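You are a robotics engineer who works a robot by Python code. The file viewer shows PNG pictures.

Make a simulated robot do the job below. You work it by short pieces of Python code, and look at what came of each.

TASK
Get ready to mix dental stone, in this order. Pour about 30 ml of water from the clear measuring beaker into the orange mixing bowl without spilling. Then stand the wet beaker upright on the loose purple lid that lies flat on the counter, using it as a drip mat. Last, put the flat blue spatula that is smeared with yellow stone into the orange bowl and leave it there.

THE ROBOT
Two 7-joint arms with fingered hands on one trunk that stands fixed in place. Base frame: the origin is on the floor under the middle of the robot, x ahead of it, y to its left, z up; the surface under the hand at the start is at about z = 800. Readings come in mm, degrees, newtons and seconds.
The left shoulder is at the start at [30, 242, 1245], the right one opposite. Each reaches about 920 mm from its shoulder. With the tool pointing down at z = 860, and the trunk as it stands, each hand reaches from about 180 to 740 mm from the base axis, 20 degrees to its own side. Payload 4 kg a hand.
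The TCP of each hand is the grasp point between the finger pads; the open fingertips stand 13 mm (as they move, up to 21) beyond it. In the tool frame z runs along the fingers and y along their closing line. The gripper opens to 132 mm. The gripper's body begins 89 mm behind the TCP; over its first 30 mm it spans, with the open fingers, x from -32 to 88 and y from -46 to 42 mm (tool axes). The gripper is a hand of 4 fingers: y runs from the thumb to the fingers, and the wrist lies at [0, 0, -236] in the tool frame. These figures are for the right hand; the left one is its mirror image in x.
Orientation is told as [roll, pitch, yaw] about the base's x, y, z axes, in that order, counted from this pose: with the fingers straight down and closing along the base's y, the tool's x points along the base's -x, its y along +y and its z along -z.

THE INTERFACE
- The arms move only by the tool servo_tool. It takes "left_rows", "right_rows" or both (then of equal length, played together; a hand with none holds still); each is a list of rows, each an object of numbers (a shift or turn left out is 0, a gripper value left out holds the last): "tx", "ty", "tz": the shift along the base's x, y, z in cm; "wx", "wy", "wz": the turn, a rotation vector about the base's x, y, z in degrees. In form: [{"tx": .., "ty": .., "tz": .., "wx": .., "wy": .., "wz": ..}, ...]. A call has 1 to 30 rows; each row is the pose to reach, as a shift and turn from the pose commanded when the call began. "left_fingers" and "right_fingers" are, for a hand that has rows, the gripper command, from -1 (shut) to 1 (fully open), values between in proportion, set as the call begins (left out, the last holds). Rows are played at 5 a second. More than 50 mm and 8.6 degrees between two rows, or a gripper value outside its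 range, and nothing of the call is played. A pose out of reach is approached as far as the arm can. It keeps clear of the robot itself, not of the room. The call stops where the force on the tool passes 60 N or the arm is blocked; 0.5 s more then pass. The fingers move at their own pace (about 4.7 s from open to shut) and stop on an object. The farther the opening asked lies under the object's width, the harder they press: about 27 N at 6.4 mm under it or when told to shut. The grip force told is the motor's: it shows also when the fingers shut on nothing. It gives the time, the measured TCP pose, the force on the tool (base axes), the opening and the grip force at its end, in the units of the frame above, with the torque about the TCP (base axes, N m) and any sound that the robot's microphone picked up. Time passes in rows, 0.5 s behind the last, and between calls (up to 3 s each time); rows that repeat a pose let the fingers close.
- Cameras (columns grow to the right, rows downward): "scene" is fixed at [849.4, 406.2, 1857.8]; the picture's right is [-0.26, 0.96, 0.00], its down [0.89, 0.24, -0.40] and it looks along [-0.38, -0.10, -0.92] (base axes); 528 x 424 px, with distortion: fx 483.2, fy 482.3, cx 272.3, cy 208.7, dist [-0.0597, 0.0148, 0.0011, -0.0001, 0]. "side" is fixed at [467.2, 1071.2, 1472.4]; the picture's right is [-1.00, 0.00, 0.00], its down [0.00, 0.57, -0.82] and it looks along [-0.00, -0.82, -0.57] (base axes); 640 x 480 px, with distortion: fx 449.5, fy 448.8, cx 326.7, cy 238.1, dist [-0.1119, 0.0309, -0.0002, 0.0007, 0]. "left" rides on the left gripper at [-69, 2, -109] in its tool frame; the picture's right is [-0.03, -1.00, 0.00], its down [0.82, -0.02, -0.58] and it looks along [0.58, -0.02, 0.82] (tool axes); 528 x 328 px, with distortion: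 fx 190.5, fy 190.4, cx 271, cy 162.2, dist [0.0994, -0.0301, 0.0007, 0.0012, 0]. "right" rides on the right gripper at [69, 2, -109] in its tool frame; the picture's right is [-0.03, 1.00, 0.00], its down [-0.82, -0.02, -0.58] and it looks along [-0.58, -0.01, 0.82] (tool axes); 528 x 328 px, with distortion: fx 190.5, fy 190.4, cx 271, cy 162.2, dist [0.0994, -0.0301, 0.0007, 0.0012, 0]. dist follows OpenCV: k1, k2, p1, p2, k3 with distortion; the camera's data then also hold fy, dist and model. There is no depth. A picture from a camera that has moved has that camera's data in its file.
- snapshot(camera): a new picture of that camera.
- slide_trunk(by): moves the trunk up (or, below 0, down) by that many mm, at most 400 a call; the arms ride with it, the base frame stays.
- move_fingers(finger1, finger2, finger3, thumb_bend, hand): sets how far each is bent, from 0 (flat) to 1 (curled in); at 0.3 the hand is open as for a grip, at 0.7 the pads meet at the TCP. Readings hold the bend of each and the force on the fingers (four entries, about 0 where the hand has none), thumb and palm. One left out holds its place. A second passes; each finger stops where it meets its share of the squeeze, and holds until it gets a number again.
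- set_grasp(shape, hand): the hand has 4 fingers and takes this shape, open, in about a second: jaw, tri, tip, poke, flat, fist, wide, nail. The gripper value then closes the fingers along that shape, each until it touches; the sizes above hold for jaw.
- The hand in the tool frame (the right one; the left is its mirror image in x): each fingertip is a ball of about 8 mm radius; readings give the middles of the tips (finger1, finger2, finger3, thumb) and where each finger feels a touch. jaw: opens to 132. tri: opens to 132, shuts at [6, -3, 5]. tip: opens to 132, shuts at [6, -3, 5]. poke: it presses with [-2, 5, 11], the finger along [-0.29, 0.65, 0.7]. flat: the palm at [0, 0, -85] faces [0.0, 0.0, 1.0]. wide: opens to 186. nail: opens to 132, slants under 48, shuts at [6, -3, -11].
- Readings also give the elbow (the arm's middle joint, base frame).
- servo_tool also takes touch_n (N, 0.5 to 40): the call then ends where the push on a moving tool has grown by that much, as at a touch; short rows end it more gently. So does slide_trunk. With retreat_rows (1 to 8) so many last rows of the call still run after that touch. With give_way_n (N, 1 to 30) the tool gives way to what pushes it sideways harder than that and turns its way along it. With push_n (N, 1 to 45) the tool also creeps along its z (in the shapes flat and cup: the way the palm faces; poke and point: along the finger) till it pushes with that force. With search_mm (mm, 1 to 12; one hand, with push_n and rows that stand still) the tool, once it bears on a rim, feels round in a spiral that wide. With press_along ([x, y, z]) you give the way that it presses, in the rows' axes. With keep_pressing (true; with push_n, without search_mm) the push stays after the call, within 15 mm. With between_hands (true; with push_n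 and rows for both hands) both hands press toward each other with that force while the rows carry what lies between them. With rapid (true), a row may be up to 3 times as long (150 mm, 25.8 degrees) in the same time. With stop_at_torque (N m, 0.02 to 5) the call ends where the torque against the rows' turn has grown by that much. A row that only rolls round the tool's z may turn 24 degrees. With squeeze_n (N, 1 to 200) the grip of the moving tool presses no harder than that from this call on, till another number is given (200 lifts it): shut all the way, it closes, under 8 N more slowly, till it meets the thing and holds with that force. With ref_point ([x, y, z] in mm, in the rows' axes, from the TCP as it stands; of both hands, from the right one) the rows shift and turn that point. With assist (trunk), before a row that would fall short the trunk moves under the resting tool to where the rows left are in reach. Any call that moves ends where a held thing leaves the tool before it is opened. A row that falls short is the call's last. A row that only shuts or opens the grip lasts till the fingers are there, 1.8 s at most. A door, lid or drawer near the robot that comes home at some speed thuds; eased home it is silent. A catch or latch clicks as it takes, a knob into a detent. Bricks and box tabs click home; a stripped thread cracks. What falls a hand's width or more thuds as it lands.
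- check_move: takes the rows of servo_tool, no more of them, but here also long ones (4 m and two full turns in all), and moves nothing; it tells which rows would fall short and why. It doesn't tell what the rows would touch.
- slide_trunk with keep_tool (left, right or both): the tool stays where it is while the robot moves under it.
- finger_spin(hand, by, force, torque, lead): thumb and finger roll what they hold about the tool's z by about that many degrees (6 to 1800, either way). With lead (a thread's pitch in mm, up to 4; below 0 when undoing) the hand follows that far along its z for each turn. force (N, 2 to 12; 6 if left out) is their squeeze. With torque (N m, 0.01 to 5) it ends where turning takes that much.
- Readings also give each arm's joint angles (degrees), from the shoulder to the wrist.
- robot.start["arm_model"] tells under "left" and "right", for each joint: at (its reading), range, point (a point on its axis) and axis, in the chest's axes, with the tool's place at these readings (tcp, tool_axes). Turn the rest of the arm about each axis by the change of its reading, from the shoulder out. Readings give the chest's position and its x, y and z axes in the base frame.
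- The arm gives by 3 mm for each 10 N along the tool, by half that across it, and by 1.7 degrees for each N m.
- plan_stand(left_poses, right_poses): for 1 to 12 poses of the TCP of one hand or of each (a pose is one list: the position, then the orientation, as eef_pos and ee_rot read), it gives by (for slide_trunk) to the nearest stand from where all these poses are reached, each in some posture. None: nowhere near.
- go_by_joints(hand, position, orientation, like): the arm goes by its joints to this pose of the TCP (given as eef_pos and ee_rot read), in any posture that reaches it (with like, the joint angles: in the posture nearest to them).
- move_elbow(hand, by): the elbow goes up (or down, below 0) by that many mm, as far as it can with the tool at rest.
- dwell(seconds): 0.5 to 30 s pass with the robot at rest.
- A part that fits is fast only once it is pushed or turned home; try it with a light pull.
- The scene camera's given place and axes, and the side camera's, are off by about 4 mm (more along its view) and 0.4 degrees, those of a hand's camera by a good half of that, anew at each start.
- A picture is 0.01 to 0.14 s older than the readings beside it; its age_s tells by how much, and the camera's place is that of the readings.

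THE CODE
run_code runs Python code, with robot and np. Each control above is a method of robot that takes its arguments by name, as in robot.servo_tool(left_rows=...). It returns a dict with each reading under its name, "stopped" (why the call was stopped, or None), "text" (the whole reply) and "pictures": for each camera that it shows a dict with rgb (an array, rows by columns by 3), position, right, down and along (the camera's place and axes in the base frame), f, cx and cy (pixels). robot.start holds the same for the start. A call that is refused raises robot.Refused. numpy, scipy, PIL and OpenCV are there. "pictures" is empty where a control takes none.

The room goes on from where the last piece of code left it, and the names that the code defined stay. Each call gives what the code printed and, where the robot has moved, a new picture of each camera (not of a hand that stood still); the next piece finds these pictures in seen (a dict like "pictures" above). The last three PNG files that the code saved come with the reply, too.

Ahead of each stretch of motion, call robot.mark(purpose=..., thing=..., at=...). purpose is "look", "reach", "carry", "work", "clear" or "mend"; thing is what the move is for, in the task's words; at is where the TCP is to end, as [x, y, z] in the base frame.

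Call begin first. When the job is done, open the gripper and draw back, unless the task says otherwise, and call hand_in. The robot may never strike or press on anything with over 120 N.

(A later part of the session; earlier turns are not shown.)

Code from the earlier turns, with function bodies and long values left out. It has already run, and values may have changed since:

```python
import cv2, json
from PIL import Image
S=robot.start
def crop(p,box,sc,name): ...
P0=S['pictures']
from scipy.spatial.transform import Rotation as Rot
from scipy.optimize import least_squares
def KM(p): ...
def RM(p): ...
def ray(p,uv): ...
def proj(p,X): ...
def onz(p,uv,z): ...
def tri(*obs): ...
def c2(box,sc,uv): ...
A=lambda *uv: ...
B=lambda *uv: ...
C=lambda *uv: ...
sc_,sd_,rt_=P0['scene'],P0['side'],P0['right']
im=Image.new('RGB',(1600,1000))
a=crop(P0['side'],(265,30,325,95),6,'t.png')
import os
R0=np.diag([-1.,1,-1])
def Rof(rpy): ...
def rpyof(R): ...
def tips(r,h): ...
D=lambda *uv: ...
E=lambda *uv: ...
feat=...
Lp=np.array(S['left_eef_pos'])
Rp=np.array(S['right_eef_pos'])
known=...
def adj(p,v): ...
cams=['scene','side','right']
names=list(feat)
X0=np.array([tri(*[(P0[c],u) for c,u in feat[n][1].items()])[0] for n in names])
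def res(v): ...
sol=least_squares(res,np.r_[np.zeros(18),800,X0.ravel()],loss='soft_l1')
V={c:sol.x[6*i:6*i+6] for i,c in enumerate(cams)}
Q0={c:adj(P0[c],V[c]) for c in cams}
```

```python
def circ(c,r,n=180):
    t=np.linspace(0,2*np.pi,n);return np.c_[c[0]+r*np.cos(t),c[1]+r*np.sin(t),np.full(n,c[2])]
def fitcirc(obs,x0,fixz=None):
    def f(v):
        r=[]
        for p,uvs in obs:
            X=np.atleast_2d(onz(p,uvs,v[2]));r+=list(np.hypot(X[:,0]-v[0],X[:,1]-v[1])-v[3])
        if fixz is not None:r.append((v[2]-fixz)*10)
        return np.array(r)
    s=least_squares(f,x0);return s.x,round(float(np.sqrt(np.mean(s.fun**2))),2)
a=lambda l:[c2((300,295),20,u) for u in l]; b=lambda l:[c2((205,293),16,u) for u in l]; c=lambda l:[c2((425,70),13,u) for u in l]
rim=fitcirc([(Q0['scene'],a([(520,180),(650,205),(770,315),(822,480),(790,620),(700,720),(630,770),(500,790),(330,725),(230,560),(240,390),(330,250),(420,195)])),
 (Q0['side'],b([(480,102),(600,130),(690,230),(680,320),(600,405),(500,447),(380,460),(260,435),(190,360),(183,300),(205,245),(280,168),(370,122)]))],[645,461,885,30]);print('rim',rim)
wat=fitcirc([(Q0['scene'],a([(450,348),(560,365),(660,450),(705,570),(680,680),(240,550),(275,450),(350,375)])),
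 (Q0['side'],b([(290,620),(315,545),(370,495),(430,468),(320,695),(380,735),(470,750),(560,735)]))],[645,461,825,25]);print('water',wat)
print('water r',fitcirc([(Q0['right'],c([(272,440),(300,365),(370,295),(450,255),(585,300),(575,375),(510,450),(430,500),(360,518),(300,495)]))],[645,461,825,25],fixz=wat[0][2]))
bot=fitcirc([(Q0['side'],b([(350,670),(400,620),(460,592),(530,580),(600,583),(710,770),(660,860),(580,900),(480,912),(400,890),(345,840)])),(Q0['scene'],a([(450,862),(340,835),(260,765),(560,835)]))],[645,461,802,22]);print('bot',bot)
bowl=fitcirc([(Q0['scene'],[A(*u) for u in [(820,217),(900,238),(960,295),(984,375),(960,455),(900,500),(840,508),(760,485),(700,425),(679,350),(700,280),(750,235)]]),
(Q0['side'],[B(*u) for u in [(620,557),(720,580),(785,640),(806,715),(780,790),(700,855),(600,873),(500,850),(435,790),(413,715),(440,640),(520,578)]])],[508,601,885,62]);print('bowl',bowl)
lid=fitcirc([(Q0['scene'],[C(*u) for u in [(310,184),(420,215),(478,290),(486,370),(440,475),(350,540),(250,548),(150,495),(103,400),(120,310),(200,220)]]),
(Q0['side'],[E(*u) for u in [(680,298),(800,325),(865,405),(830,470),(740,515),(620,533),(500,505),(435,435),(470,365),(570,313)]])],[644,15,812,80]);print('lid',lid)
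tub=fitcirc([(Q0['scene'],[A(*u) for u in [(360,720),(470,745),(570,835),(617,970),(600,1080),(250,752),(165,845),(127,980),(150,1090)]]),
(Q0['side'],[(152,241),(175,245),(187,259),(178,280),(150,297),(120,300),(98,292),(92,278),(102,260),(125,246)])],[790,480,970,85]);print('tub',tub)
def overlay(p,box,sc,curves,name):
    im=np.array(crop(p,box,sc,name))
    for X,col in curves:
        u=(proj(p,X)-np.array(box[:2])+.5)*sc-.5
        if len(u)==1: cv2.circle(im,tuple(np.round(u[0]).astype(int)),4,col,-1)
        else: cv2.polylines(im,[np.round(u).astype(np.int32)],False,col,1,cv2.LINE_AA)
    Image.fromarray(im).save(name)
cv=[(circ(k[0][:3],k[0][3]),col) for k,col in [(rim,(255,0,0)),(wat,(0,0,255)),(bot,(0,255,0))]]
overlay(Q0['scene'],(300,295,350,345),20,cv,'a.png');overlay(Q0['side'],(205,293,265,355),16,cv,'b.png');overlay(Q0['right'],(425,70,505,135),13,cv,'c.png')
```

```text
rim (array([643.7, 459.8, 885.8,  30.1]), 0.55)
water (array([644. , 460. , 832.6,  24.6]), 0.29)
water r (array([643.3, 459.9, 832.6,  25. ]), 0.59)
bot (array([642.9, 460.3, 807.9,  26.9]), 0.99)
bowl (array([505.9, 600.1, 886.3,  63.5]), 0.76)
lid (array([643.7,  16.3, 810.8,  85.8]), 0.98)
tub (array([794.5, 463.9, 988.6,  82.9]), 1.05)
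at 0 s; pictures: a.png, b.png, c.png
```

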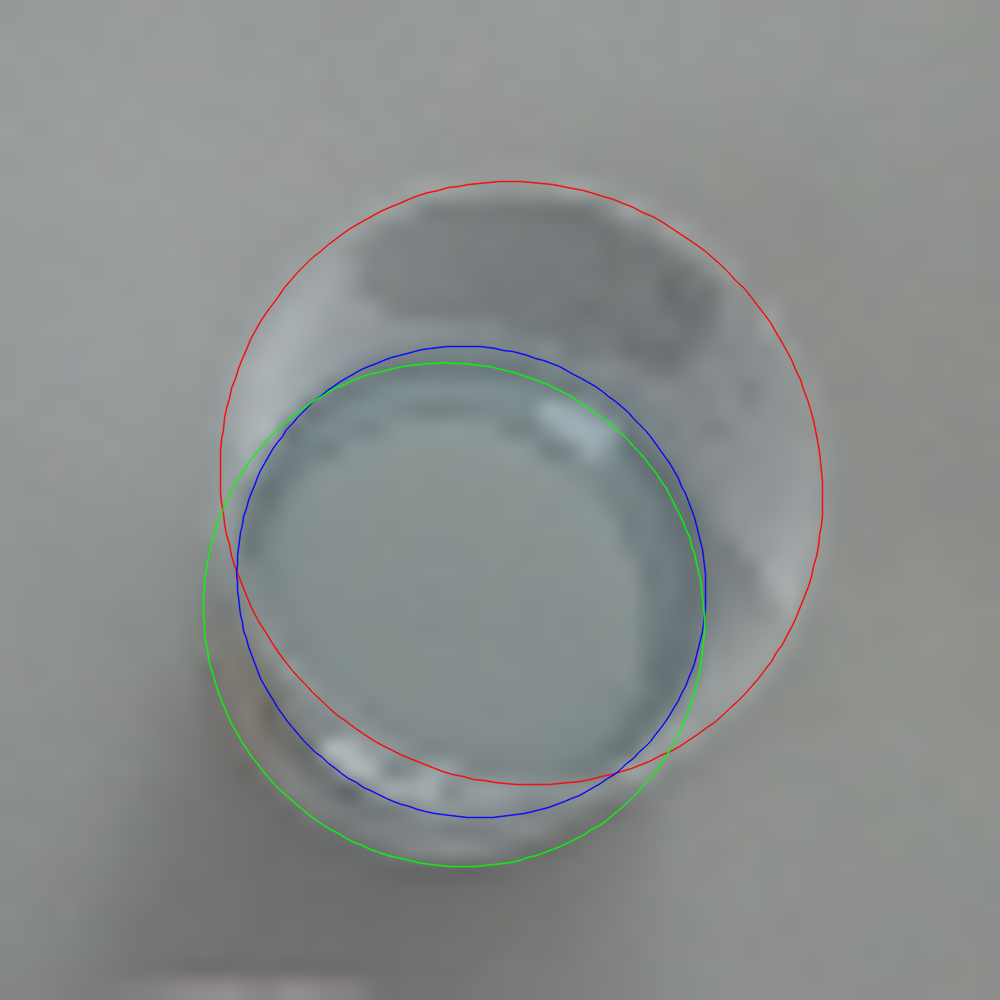

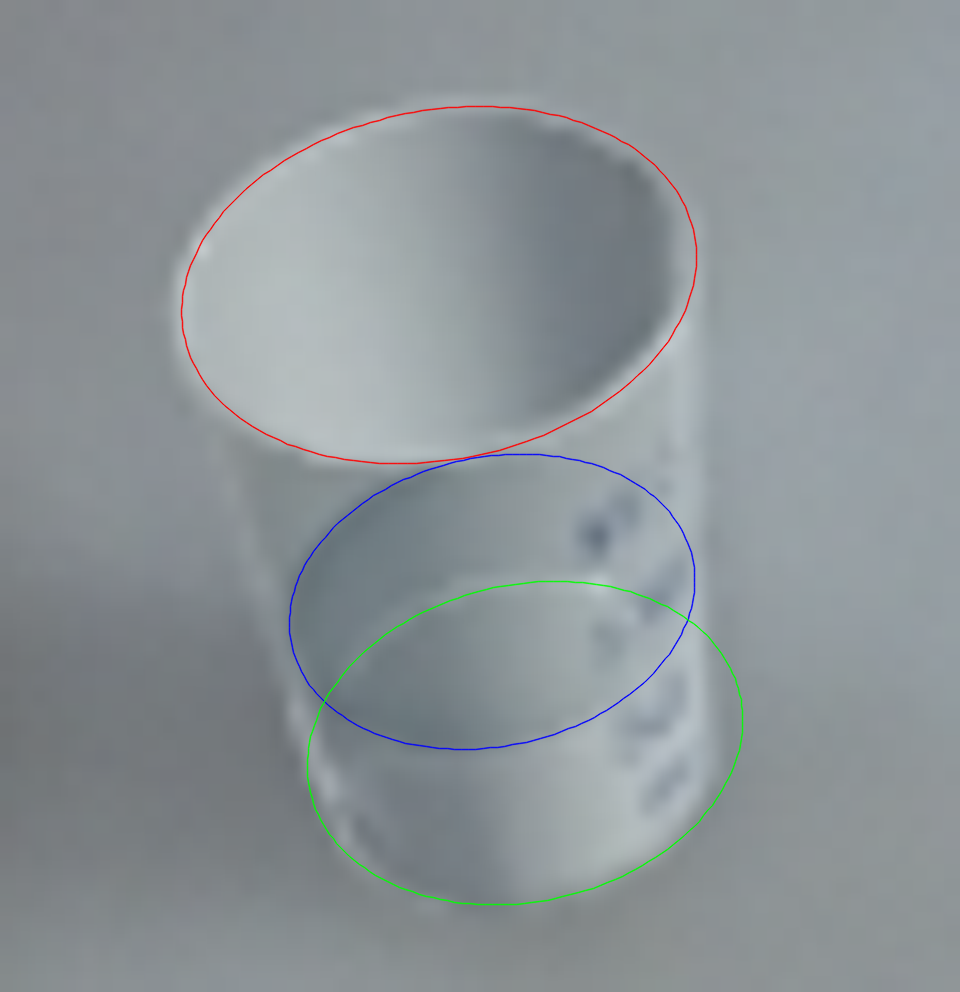

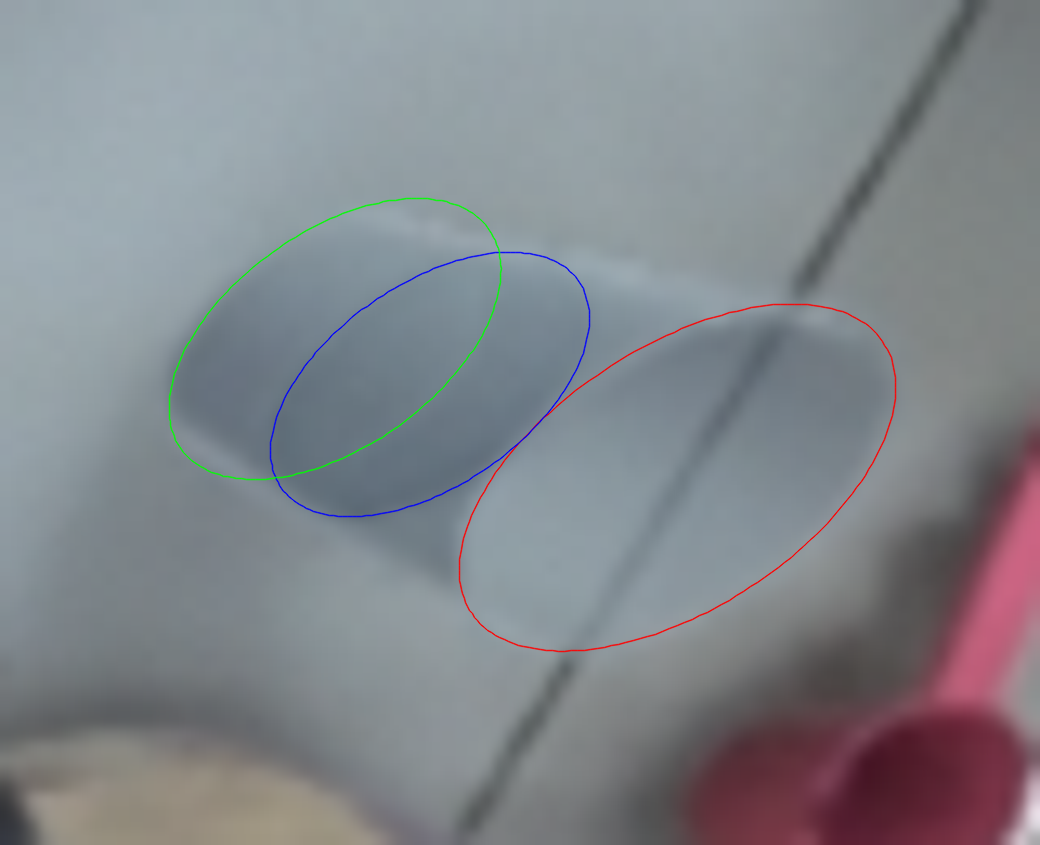

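```python
BC=np.array([643.8,460.0])
def fitrz(obs,x0,cen=BC):
    def f(v):
        r=[]
        for p,uvs in obs:
            X=np.atleast_2d(onz(p,uvs,v[0]));r+=list(np.hypot(X[:,0]-cen[0],X[:,1]-cen[1])-v[1])
        return np.array(r)
    s=least_squares(f,x0);return s.x,round(float(np.sqrt(np.mean(s.fun**2))),2)
o1=(Q0['side'],b([(350,670),(400,620),(460,592),(530,580),(600,586),(635,615)]))
o2=(Q0['scene'],a([(450,408),(380,418),(320,450),(262,550),(560,450),(630,530),(655,620),(645,690)]))
o3=(Q0['right'],c([(485,300),(460,350),(425,395)]))
print(fitrz([o1],[810,22]),fitrz([o2],[810,22]),fitrz([o1,o2,o3],[810,22]))
print('outer',fitrz([(Q0['side'],b([(715,770),(660,860),(580,900),(480,912),(400,890),(345,840)])),(Q0['scene'],a([(450,862),(340,835),(260,765),(560,835)])),(Q0['right'],c([(168,385),(200,320),(260,260),(330,222)]))],[801,24]))
def enh(p,box,sc):
    g=np.array(Image.fromarray(p['rgb']).crop(box).resize(((box[2]-box[0])*sc,(box[3]-box[1])*sc),Image.LANCZOS)).astype(float)
    lo,hi=np.percentile(g,.5),np.percentile(g,99.8);return Image.fromarray(np.clip((g-lo)/(hi-lo)*255,0,255).astype(np.uint8))
enh(P0['side'],(205,293,265,355),10).save('a.png')
from scipy.spatial.transform import Slerp
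def Rside(yaw,down): return Rot.from_euler('z',yaw,degrees=True).as_matrix()@Rot.from_euler('y',-(90-down),degrees=True).as_matrix()@R0
CMD={'left':(np.array(S['left_eef_pos']),Rof(S['left_ee_rot'])),'right':(np.array(S['right_eef_pos']),Rof(S['right_ee_rot']))}
def torows(h,poses):
    p0,Rr=CMD[h];rows=[]
    for p,R in poses:
        t=(np.array(p)-p0)/10;w=Rot.from_matrix(R@Rr.T).as_rotvec(degrees=True)
        rows.append(dict(zip(('tx','ty','tz','wx','wy','wz'),map(float,np.r_[t,w]))))
    return rows
path=[([500,460,920],Rside(0,20)),([644,460,848],Rside(0,15)),([620,470,960],Rside(0,15)),([470,600,960],Rside(0,15)),([450,600,940],Rside(0,60)),([450,600,930],Rside(0,100)),([470,600,960],Rside(0,15)),([600,300,940],Rside(-10,15)),([644,16,900],Rside(-25,15)),([644,16,852],Rside(-25,15))]
r=robot.check_move(left_rows=torows('left',path));print(r)
```

```text
(array([814.2,  20.9]), 0.57) (array([812.1,  21.6]), 0.34) (array([812.7,  21.6]), 0.69)
outer (array([804.3,  24.9]), 0.49)
{'stopped': None, 'text': 'every row is in reach\nleft fingertips at the last pose, as now bent (base frame): [[684.0, 80.0, 869.0], [675.0, 84.0, 835.0], [613.0, -51.0, 835.0], [621.0, -54.0, 870.0]]', 'every row is in reach': '', 'left fingertips at the last pose, as now bent (base frame)': [[684.0, 80.0, 869.0], [675.0, 84.0, 835.0], [613.0, -51.0, 835.0], [621.0, -54.0, 870.0]], 'pictures': {}}
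at 0 s; pictures: scene, side, a.png
```

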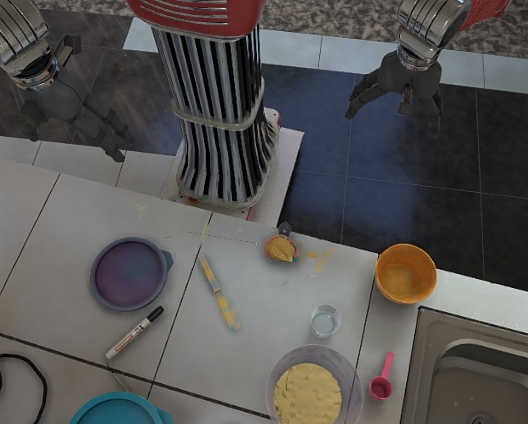

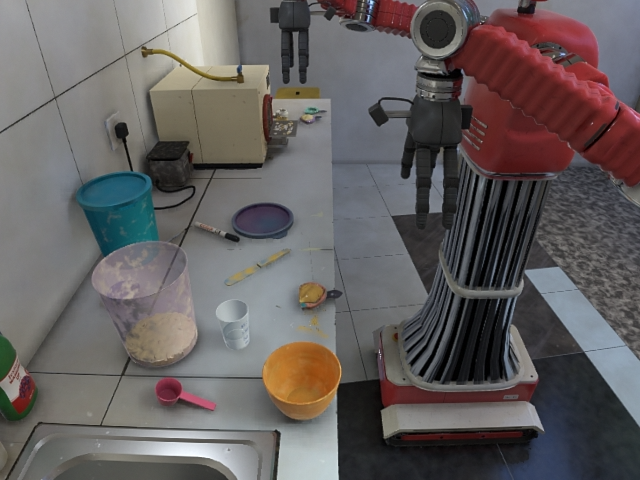

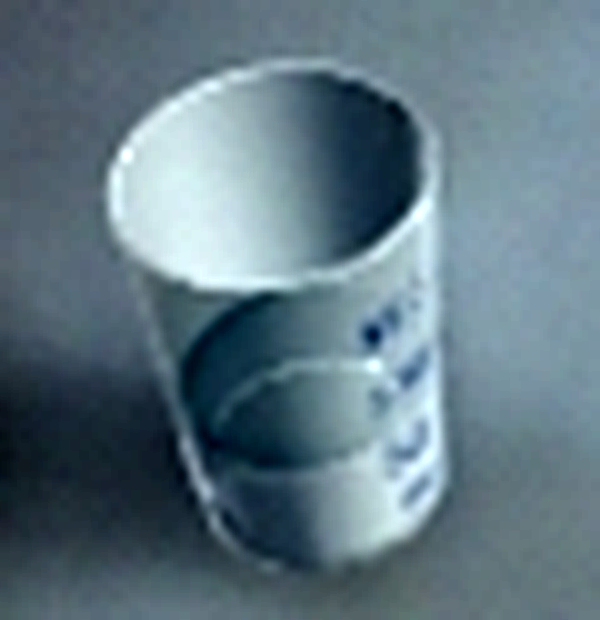

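```python
BOWL=np.array([505.9,600.1]);HB=85.
def Rz(a): return Rot.from_euler('z',a,degrees=True).as_matrix()
def pourpose(lip,dirdeg,tilt,Rg,gz):
    d=Rz(dirdeg)@[1,0,0];ax=np.cross([0,0,1],d);T=Rot.from_rotvec(ax*tilt,degrees=True).as_matrix()
    off=d*30+[0,0,885.8-gz]
    return (np.array(lip)-T@off,T@Rg)
for down in (15,):
  for yaw in (8,):
    for rel in (0,30,45,-30,-45,-60):
        Rg=Rside(yaw,down);dd=yaw+rel;d=Rz(dd)@[1,0,0]
        lip=np.r_[BOWL,912]-d*12
        path=[([550,447,880],Rg),([644,460,846],Rg),([620,470,960],Rg),pourpose(lip+[0,0,85],dd,0,Rg,846)]+[pourpose(lip,dd,t,Rg,846) for t in (60,80,90,100,110,120)]
        r=robot.check_move(left_rows=torows('left',path));print(down,yaw,rel,r['text'][:420].split('left fingertips')[0])
```

```text
15 8 0 left hand would fall short: row 10 (row 10: joint 6 at its end (1 is at the shoulder); short by 11.0 mm and 11.0 degrees; no clear posture reaches the last pose from here; it does with the tool turned by [18.0, -19.0, -15.0] degrees about the base axes; with assist the robot looks for a place from which the rows are in reach)

15 8 30 left hand would fall short: row 9, 10 (row 9: joint 6 at its end (1 is at the shoulder); short by 4.0 mm and 5.0 degrees; no clear posture reaches the last pose from here; it does with the tool turned by [22.0, -16.0, 13.0] degrees about the base axes; with assist the robot looks for a place from which the rows are in reach)

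15 8 45 left hand would fall short: row 10 (row 10: joint 6 at its end (1 is at the shoulder); short by 5.0 mm and 5.0 degrees; the last pose is in reach with the trunk moved by -50.0 mm; with assist the robot looks for a place from which the rows are in reach)

15 8 -30 every row is in reach

15 8 -45 every row is in reach

15 8 -60 left hand would fall short: row 5, 6, 7, 8, 9, 10 (row 5: joint 5 at its end (1 is at the shoulder); short by 2.0 mm and 3.0 degrees; another posture of the arm reaches the last pose; with assist the robot looks for a place from which the rows are in reach)
at 0 s; pictures: scene, side
```

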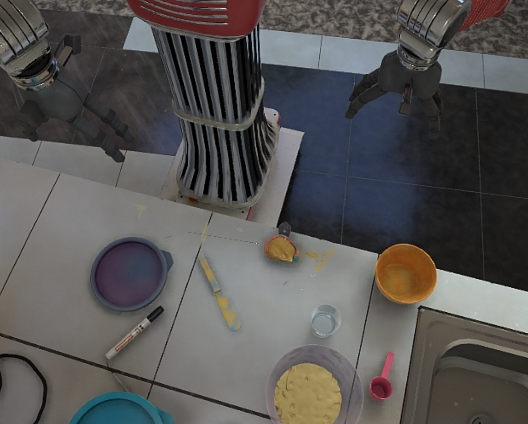

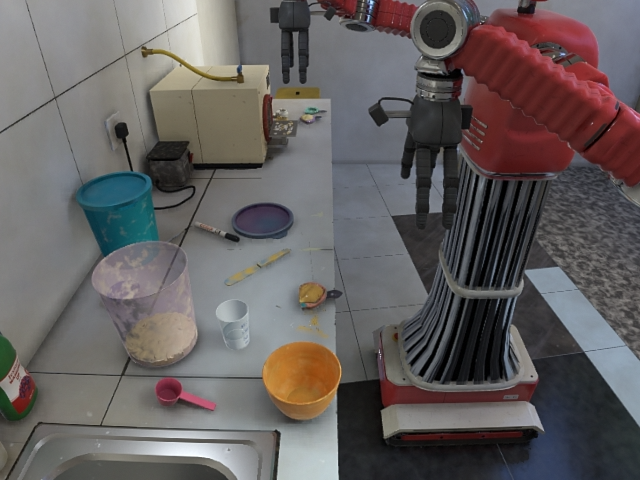

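```python
from scipy.special import comb
def ease(n,a=.25):
    t=np.linspace(0,1,2001);v=np.minimum(1,np.minimum(t,1-t)/a);s=np.cumsum(v);s/=s[-1]
    return np.interp(np.arange(1,n+1)/n,t,s)
def bez(ctrl,s):
    ctrl=np.array(ctrl,float);m=len(ctrl)-1
    return sum(comb(m,i)*(s**i*(1-s)**(m-i))[:,None]*ctrl[i] for i in range(m+1))
def curve(h,ctrl,R1,n,r0=0,r1=1,start=None):
    p0,Ra=start or CMD[h];s=ease(n);P=bez([p0]+list(ctrl),s)
    Rs=Slerp([0,1],Rot.from_matrix([Ra,R1]))(np.clip((s-r0)/(r1-r0),0,1)).as_matrix()
    return list(zip(P,Rs))
def steps(h,poses):
    q=[CMD[h]]+list(poses)
    return max(np.linalg.norm(np.array(b_[0])-a_[0]) for a_,b_ in zip(q,q[1:])),max(np.degrees(Rot.from_matrix(b_[1]@a_[1].T).magnitude()) for a_,b_ in zip(q,q[1:]))
def show(r,h):
    print('stopped',r['stopped'],'t',r['t'])
    for l in r['text'].split('\n'):
        if not l.startswith(('right' if h=='left' else 'left','t:','chest axes')):print(l)
def go(h,poses,**kw):
    global LAST
    r=robot.servo_tool(**{h+'_rows':torows(h,poses)},**kw);LAST=r
    if r['stopped'] is None: CMD[h]=(np.array(poses[-1][0],float),poses[-1][1])
    else: CMD[h]=(np.array(r[h+'_eef_pos']),Rof(r[h+'_ee_rot']))
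    show(r,h);print('cmd',CMD[h][0],rpyof(CMD[h][1]));return r
Rg=Rside(8,15);G=np.r_[BC,846.];pre=G-Rg[:,2]*75
ps=curve('left',[[400,455,1000],pre-Rg[:,2]*70+[0,0,20],pre],Rg,16,0,.95)
print(steps('left',ps),pre);print(robot.check_move(left_rows=torows('left',ps))['text'])
robot.mark(purpose='reach',thing='clear measuring beaker',at=list(map(float,G)))
r=go('left',ps,left_fingers=0.5)
```

```text
(np.float64(38.58504756396607), np.float64(6.6109794159446755)) [572.1 449.9 865.4]
every row is in reach
left fingertips at the last pose, as now bent (base frame): [[571.0, 525.0, 883.0], [562.0, 524.0, 848.0], [582.0, 377.0, 848.0], [592.0, 379.0, 883.0]]
stopped None t 4.5
left_eef_pos: [572.4, 449.3, 865.2]
left_ee_rot: [-0.2, -75.0, 8.1]
left_ft_force: [-0.5, 0.1, 1.4]
left_wrist_torque: [0.01, -0.01, 0.0]
left_width: 97.0
left_gripper_force: 0.1
left_shape: jaw
left_bend: [0.4, 0.4, 0.4, 0.42]
left_finger forces: [0.1, 0.0, 0.0, 0.0, 0.0, 0.0]
left_fingertips: [[-18.0, 56.8, 5.9], [18.1, 57.6, 6.2], [17.9, -56.8, 6.3], [-17.4, -57.0, 5.0]]
left_joint angles: [-4.2, 18.4, 12.8, 101.3, -159.0, 23.6, -91.5]
left_elbow: [22.9, 358.2, 911.2]
left joints allow a turn about the tool's z of: [90.0, -110.0]
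trunk travel left (down, up): [-471.0, 285.0]
chest position: [11.2, -0.6, 1244.1]
cmd [572.1 449.9 865.4] [ -0. -75.   8.]
at 5 s; pictures: scene, left, side
```

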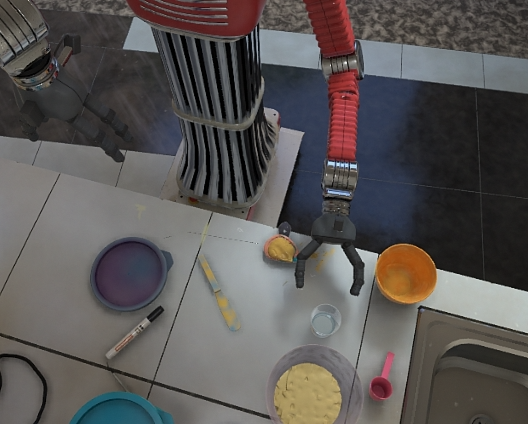

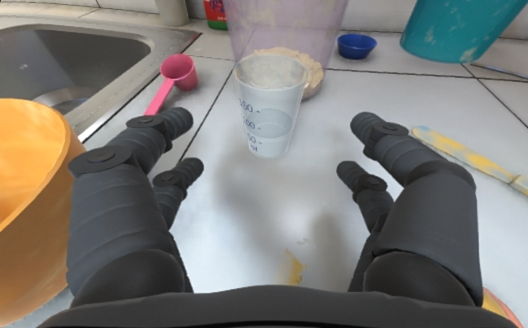

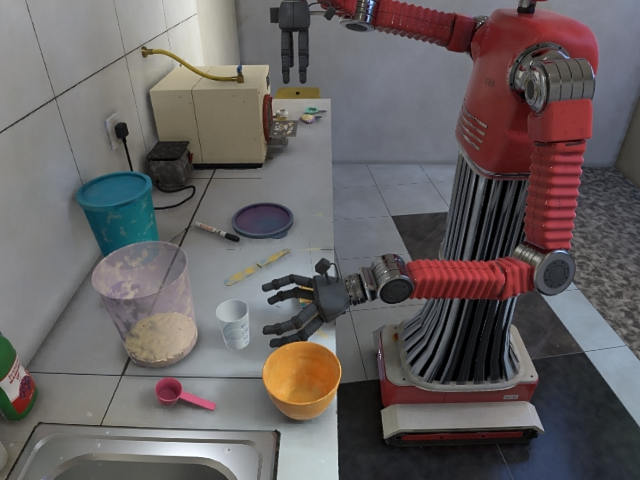

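```python
P1=dict(seen)
crop(P1['left'],(225,45,320,165),10,'a.png')
enh(P1['left'],(230,85,310,165),12).save('b.png')
cv=[(circ([*BC,885.8],30.1),(255,0,0)),(circ([*BC,832.6],24.6),(0,0,255)),(circ([*BC,812.7],21.6),(0,255,0)),(circ([*BC,800.7],23),(255,255,0))]
overlay(P1['left'],(225,45,320,165),10,cv,'c.png')
```

```text
at 5 s; pictures: a.png, b.png, c.png
```

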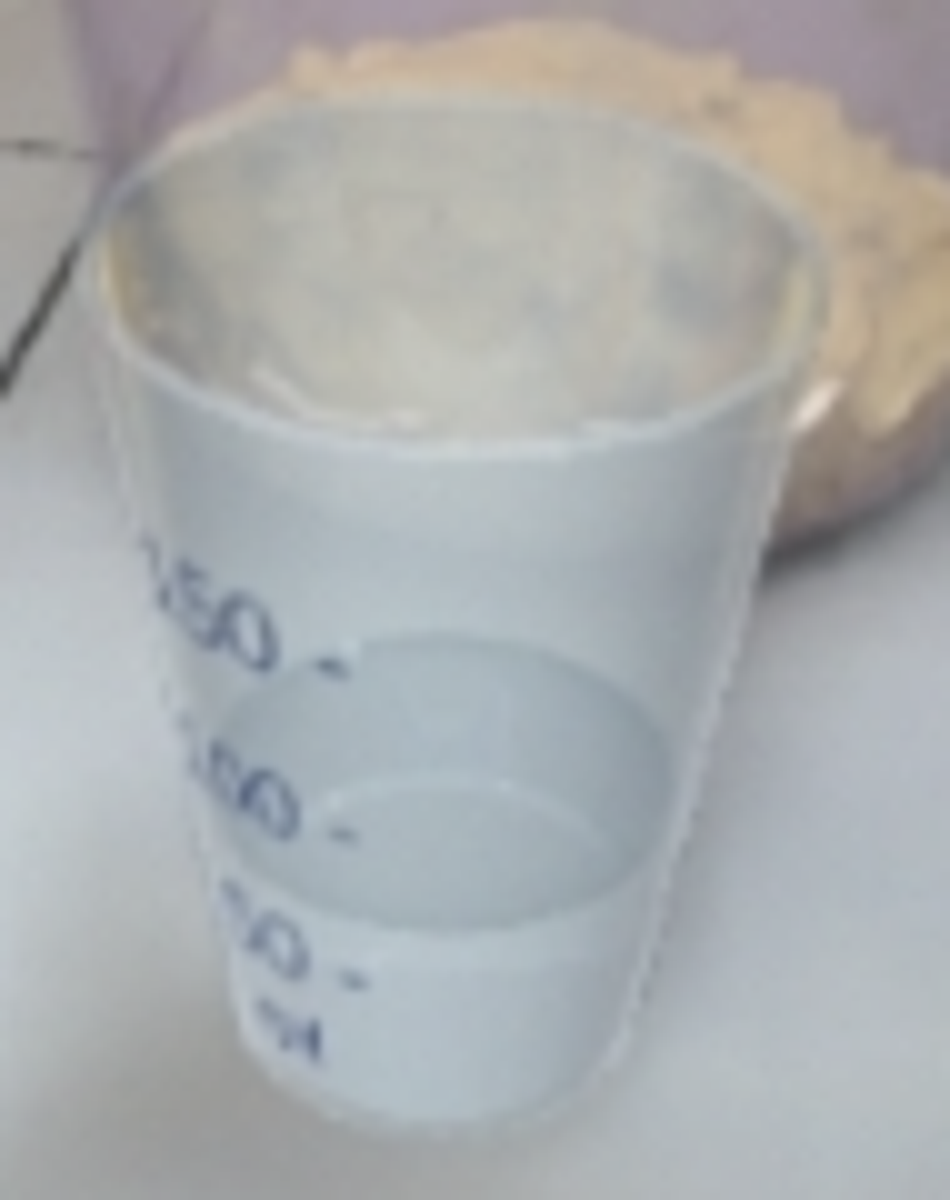

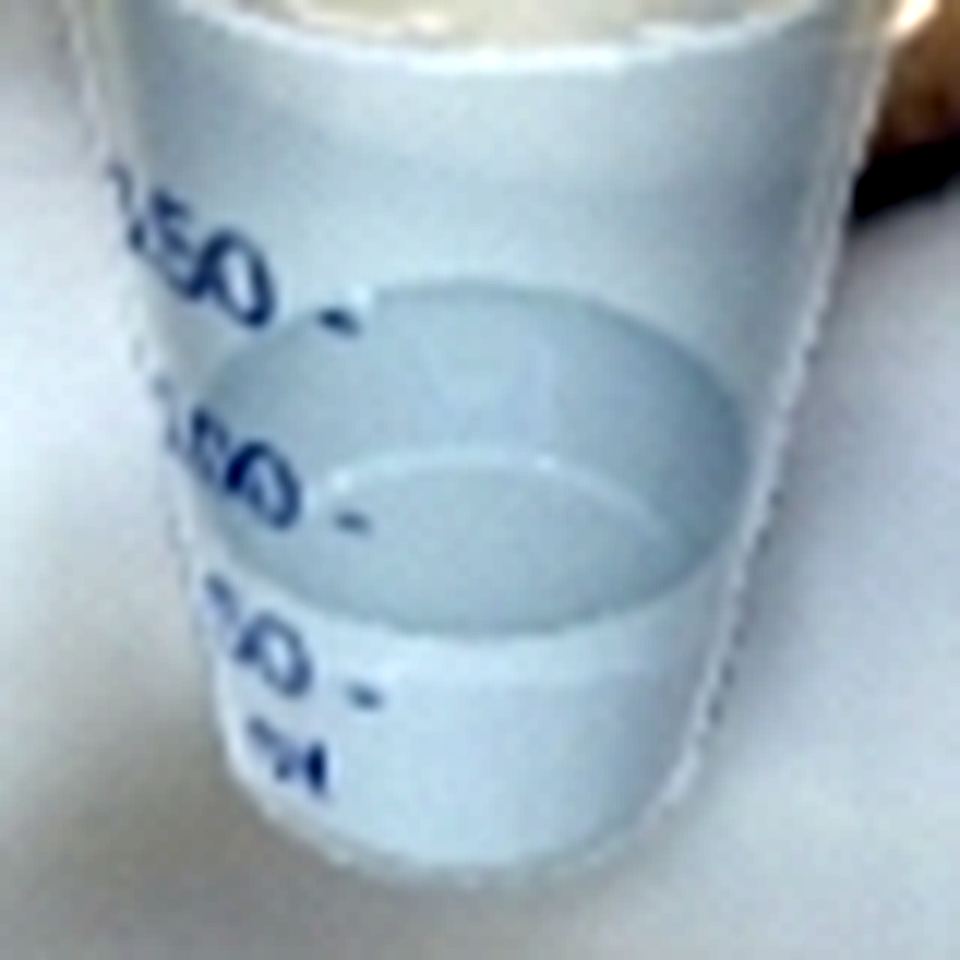

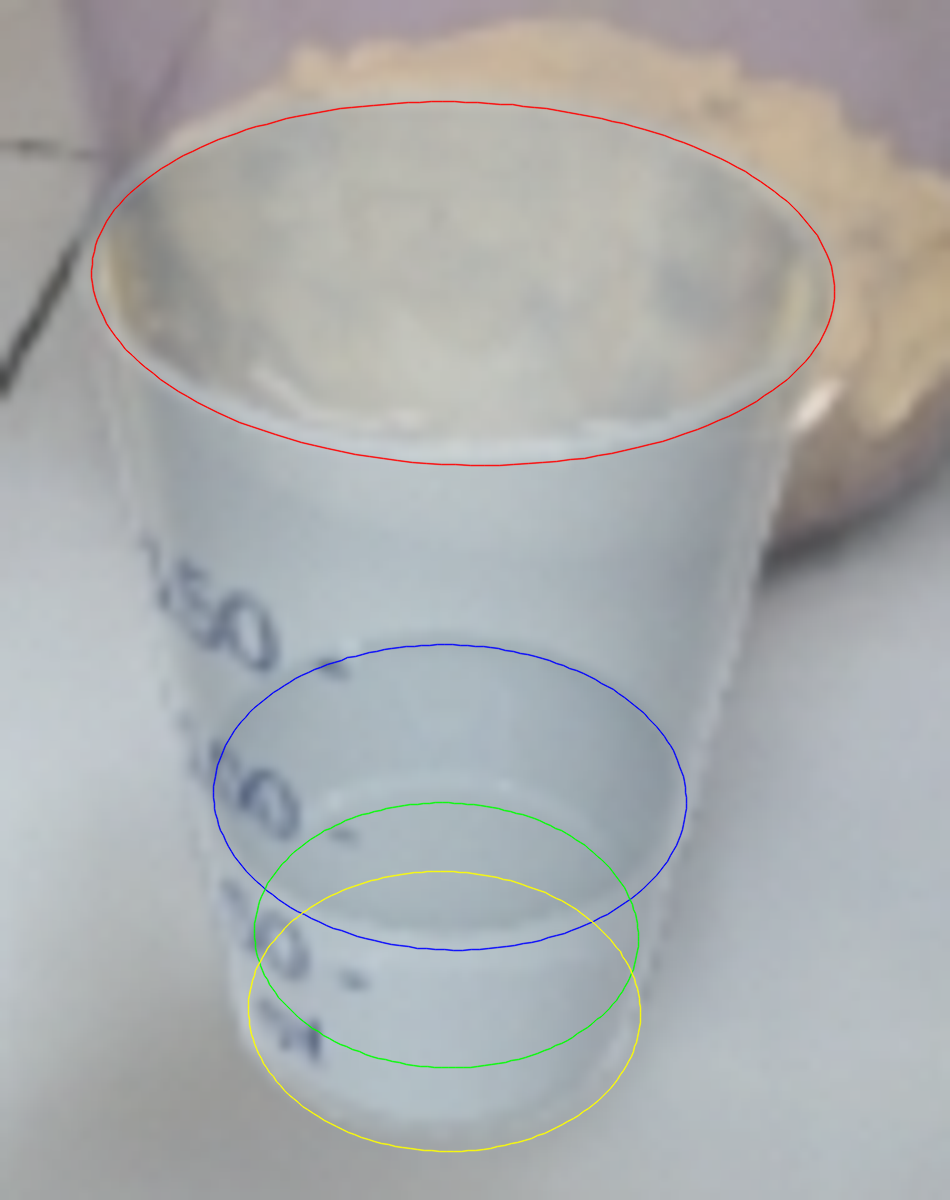

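```python
l=lambda L:[c2((225,45),10,u) for u in L]
pl=P1['left']
rimL=l([(450,92),(600,108),(720,150),(800,215),(822,280),(795,350),(720,402),(600,438),(480,449),(350,440),(220,408),(130,350),(98,270),(120,200),(200,140),(320,103)])
watL=l([(440,631),(540,645),(620,685),(665,740),(678,790),(655,850),(600,895),(530,922),(450,931),(370,922),(300,895),(232,725),(280,675),(380,637)])
botL=l([(245,1035),(290,1090),(360,1125),(450,1140),(540,1120),(600,1080),(635,1020)])
for z in (884.8,885.8,886.8):print('rim',fitcirc([(pl,rimL)],[644,460,z,30],fixz=z))
for z in (831.6,832.6,833.6):print('wat',fitcirc([(pl,watL)],[644,460,z,24],fixz=z))
for z in (800,801,803):print('bot',fitcirc([(pl,botL)],[644,460,z,24],fixz=z))
cenL=fitcirc([(pl,rimL)],[644,460,z,30],fixz=885.8)[0][:2]
def silh(p,uv,cen):
    d=ray(p,uv);o=p['position'];t=((cen-o[:2])@d[:2])/(d[:2]@d[:2]);X=o+t*d;return round(X[2],1),round(np.linalg.norm(X[:2]-cen),1)
for u in [(100,390),(135,530),(178,730),(215,900),(238,1020),(790,440),(765,540),(725,700),(690,820),(660,920),(637,1020)]:print(u,silh(pl,l([u])[0],cenL))
def onwall(p,uv,cen,rf):
    d=ray(p,uv);t=np.arange(50,1500,.05);X=p['position']+t[:,None]*d;i=np.argmax(np.hypot(*(X[:,:2]-cen).T)<rf(X[:,2]));return X[i]
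for u in [(331,666),(343,834),(353,981)]:print(onwall(pl,l([u])[0],cenL,lambda z:23+(z-800.7)*7.5/85))
```

```text
rim (array([647.7, 460.8, 884.8,  30.4]), 0.37)
rim (array([645.6, 460.6, 885.8,  30. ]), 0.37)
rim (array([643.4, 460.3, 886.8,  29.6]), 0.37)
wat (array([647.5, 460.9, 831.6,  24.6]), 0.17)
wat (array([646.2, 460.7, 832.6,  24.4]), 0.17)
wat (array([645. , 460.5, 833.6,  24.2]), 0.17)
bot (array([646.7, 461.2, 800. ,  23.7]), 0.12)
bot (array([645.7, 461.1, 801. ,  23.6]), 0.12)
bot (array([643.7, 460.8, 803. ,  23.3]), 0.12)
(100, 390) (np.float64(876.2), np.float64(30.6))
(135, 530) (np.float64(863.0), np.float64(29.2))
(178, 730) (np.float64(840.8), np.float64(27.4))
(215, 900) (np.float64(817.7), np.float64(25.4))
(238, 1020) (np.float64(798.6), np.float64(24.2))
(790, 440) (np.float64(873.4), np.float64(29.3))
(765, 540) (np.float64(863.8), np.float64(28.6))
(725, 700) (np.float64(846.2), np.float64(27.4))
(690, 820) (np.float64(830.8), np.float64(25.8))
(660, 920) (np.float64(816.2), np.float64(24.2))
(637, 1020) (np.float64(800.1), np.float64(23.2))
[617.6 466.8 864.8]
[619.3 466.5 845.6]
[621.1 466.3 825.1]
at 5 s; pictures: none, as the robot has not moved
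```

```python
BC=np.array([644.5,460.3]);fw=Rz(8)@[1,0,0]
G=np.r_[BC,846.]+fw*3+[0,.4,0]
ps=curve('left',[G],Rg,7);print(steps('left',ps))
r=go('left',ps,left_fingers=0.15)
P2=r['pictures'];print(P2.keys())
p=P2['left'] if 'left' in P2 else robot.snapshot(camera='left')['pictures']['left']
P2L=p
crop(p,(180,50,360,230),6,'a.png')
```

```text
(np.float64(14.984727761166413), np.float64(2.347771724154761e-14))
stopped None t 6.4
left_eef_pos: [647.7, 461.5, 848.3]
left_ee_rot: [-0.1, -74.9, 7.9]
left_ft_force: [0.6, 0.1, -0.6]
left_wrist_torque: [0.03, 0.01, 0.02]
left_width: 75.6
left_gripper_force: 0.1
left_shape: jaw
left_bend: [0.47, 0.47, 0.47, 0.47]
left_finger forces: [0.0, 0.0, 0.0, 0.0, 0.0, 0.0]
left_fingertips: [[-18.6, 46.0, 5.1], [18.6, 45.7, 4.6], [17.7, -46.3, 5.8], [-18.1, -45.5, 5.7]]
left_joint angles: [9.7, 16.0, 12.4, 84.0, -150.1, 20.8, -106.5]
left_elbow: [106.1, 345.4, 915.1]
left joints allow a turn about the tool's z of: [90.0, -140.0]
trunk travel left (down, up): [-471.0, 285.0]
chest position: [11.2, -0.6, 1244.3]
cmd [647.5 461.1 846. ] [  0. -75.   8.]
dict_keys([])
at 6 s; pictures: scene, left, side, a.png
```

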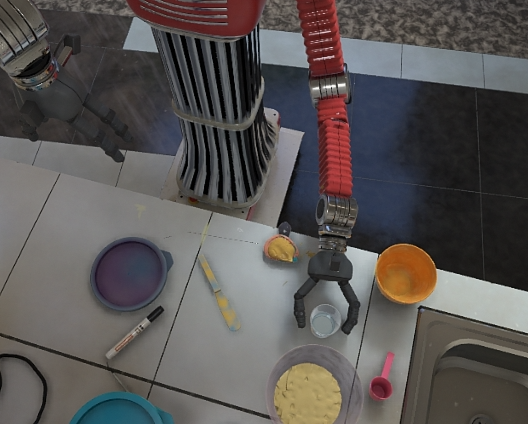

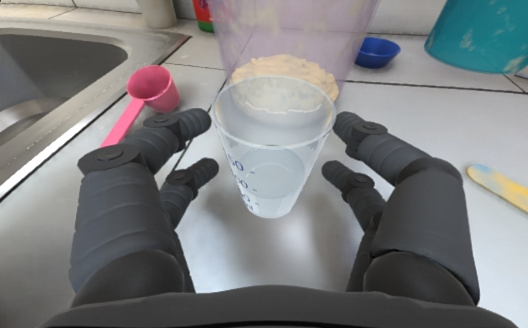

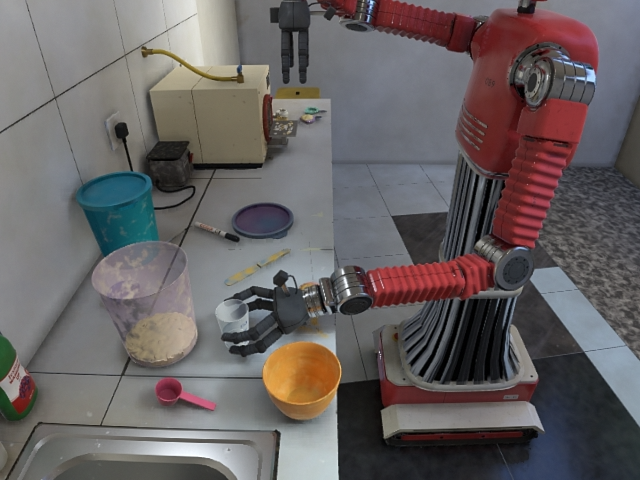

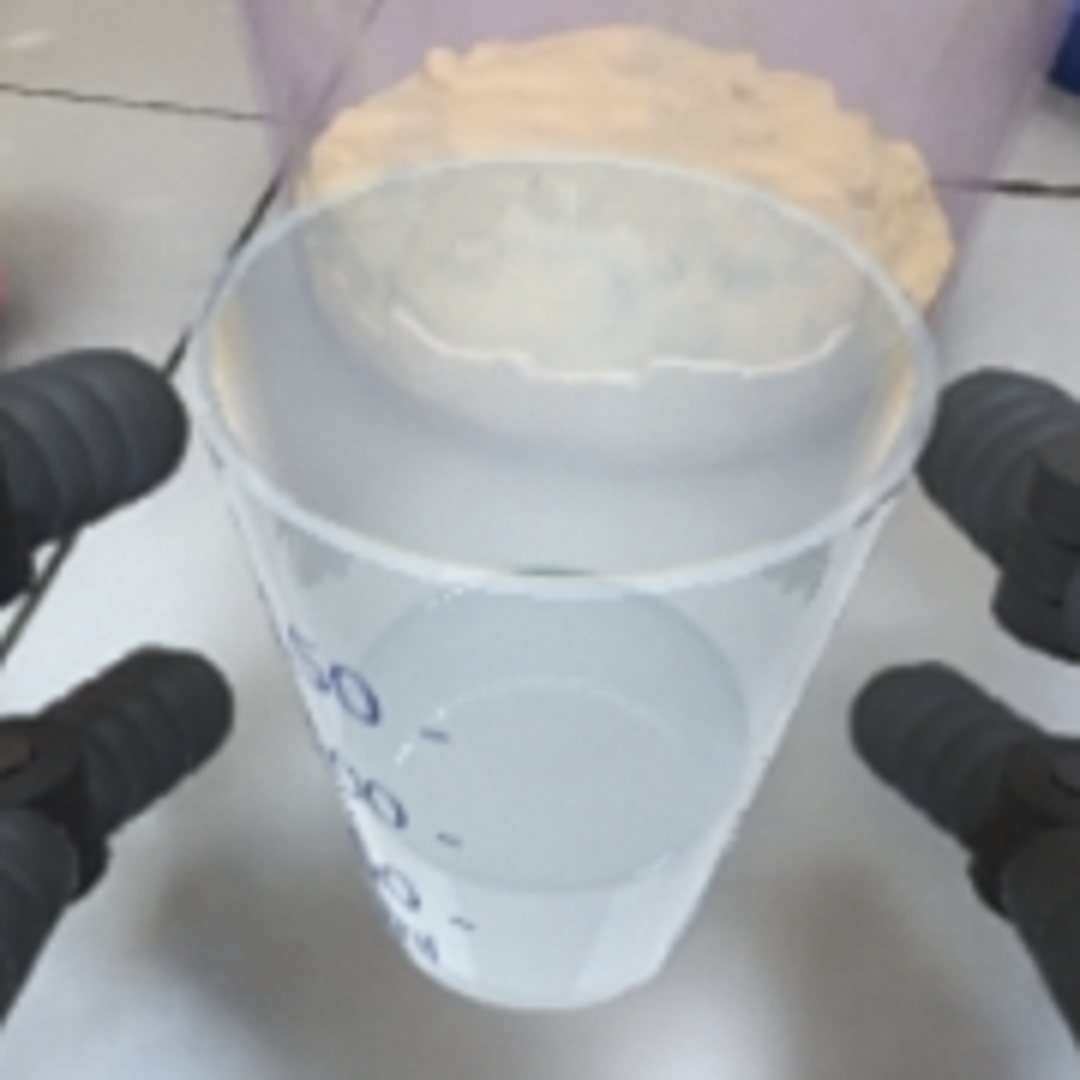

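```python
P2=dict(seen)
print(P2['left']['position'],P2L['position'])
l2=lambda L:[c2((180,50),6,u) for u in L]
rim2=l2([(560,155),(700,172),(820,222),(900,305),(926,390),(895,470),(820,530),(700,573),(560,587),(420,570),(300,520),(225,445),(200,370),(225,285),(300,212),(420,168)])
wat2=l2([(400,620),(360,670),(440,598),(660,605),(715,655),(748,730),(735,795),(690,850),(620,885),(550,893),(480,884),(420,858)])
bot2=l2([(420,965),(470,998),(540,1010),(610,998),(660,970)])
print('rim',fitcirc([(pl,rimL),(P2L,rim2)],[644,460,886,30]))
print('wat',fitcirc([(pl,watL),(P2L,wat2)],[644,460,832,24]))
print('bot',fitcirc([(pl,botL),(P2L,bot2)],[644,460,800,24]))
for u,v in zip(l([(331,666),(343,834),(353,981)]),l2([(435,735),(449,838),(462,922)])):print(tri((pl,u),(P2L,v)))
r=go('left',[CMD['left']]*3,left_fingers=-1,squeeze_n=10)
```

```text
[561.  451.3 943.3] [561.  451.3 943.3]
rim (array([647.7, 460.9, 884.9,  30.7]), 0.47)
wat (array([644.8, 460.7, 833.7,  24.1]), 0.23)
bot (array([645. , 461. , 801.8,  23.5]), 0.14)
(array([617.4, 466.9, 865. ]), [0.2, 0.2])
(array([619. , 466.8, 845.8]), [0.3, 0.3])
(array([620.5, 466.5, 825.7]), [0.3, 0.3])
stopped None t 8.3
left_eef_pos: [647.7, 461.4, 848.3]
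left_ee_rot: [-0.2, -74.9, 8.0]
left_ft_force: [-0.3, 0.0, 0.0]
left_mean force: [0.09, -0.17, -0.01]
left_wrist_torque: [-0.01, 0.06, 0.01]
left_width: 47.6
left_gripper_force: 10.2
left_shape: jaw
left_bend: [0.55, 0.56, 0.57, 0.56]
left_finger forces: [8.4, 9.1, 8.6, 0.0, 8.6, 0.1]
left_fingertips: [[-18.2, 32.5, 5.4], [17.3, 32.2, 4.7], [18.0, -29.8, 5.5], [-18.1, -31.2, 5.7]]
left_touch: [[-17.3, 28.6, 1.5], [17.6, 27.5, 4.6], [17.4, -24.5, 5.8], [-18.9, -27.9, -1.8]]
left_joint angles: [9.7, 15.9, 12.5, 84.0, -150.2, 20.9, -106.5]
left_elbow: [106.1, 345.4, 915.1]
left joints allow a turn about the tool's z of: [90.0, -140.0]
trunk travel left (down, up): [-471.0, 285.0]
chest position: [11.3, -0.5, 1244.3]
cmd [647.5 461.1 846. ] [  0. -75.   8.]
at 8 s; pictures: scene, left, side
```

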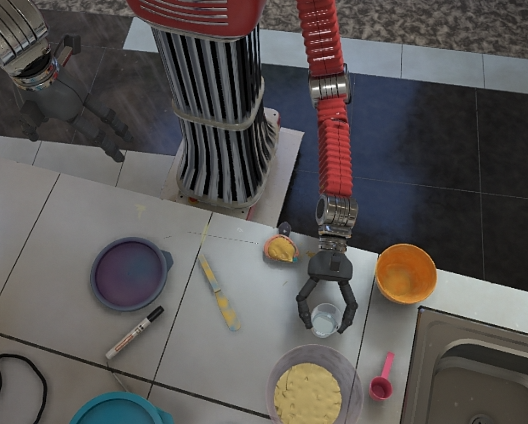

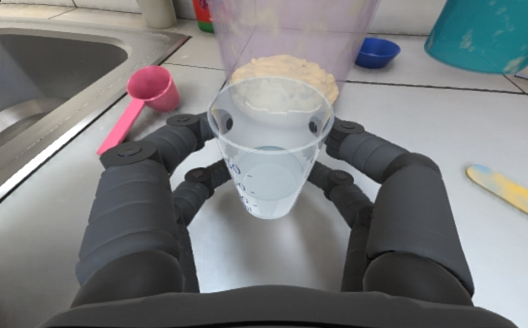

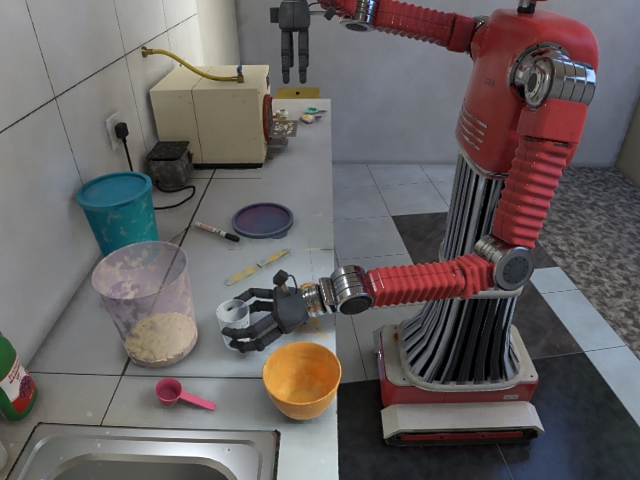

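```python
P3=dict(seen);r3=LAST
crop(P3['left'],(180,50,360,230),6,'a.png')
def cap(tilt,r0=21.8,r1=29.0,H=83.,head=0):
    z=(np.arange(400)+.5)/400*H;r=r0+(r1-r0)*z/H;t=np.radians(tilt)
    # wet where z cos - x sin <= H cos - r1 sin + head
    x=r1-((H-z)*np.cos(t)+head)/np.sin(t);q=np.clip(x/r,-1,1)
    return float(np.mean(r*r*(np.arccos(q)-q*np.sqrt(1-q*q)))*H/1000)
for t in range(58,88,2):print(t,round(cap(t),1),round(cap(t,25.4,25.4),1),round(cap(t,head=1.5),1))
def vol(h,r0=21.8,r1=29,H=83.):
    r=r0+(r1-r0)*h/H;return np.pi*h/3*(r0*r0+r*r+r*r0)/1000
print([(h,round(vol(h),1)) for h in (10,12,14,16,28,29,30,31)])
```

```text
58 68.5 85.8 74.3
60 62.0 79.1 67.8
62 55.2 72.2 61.1
64 48.6 65.2 54.4
66 42.1 58.3 47.7
68 35.9 51.6 41.3
70 29.9 45.0 35.1
72 24.3 38.7 29.2
74 19.0 32.7 23.7
76 14.2 26.9 18.5
78 9.8 21.5 13.7
80 6.0 16.5 9.4
82 2.8 11.9 5.7
84 0.6 7.8 2.7
86 0.0 4.3 0.6
[(10, 15.5), (12, 18.8), (14, 22.1), (16, 25.4), (28, 46.6), (29, 48.5), (30, 50.3), (31, 52.2)]
at 8 s; pictures: a.png
```

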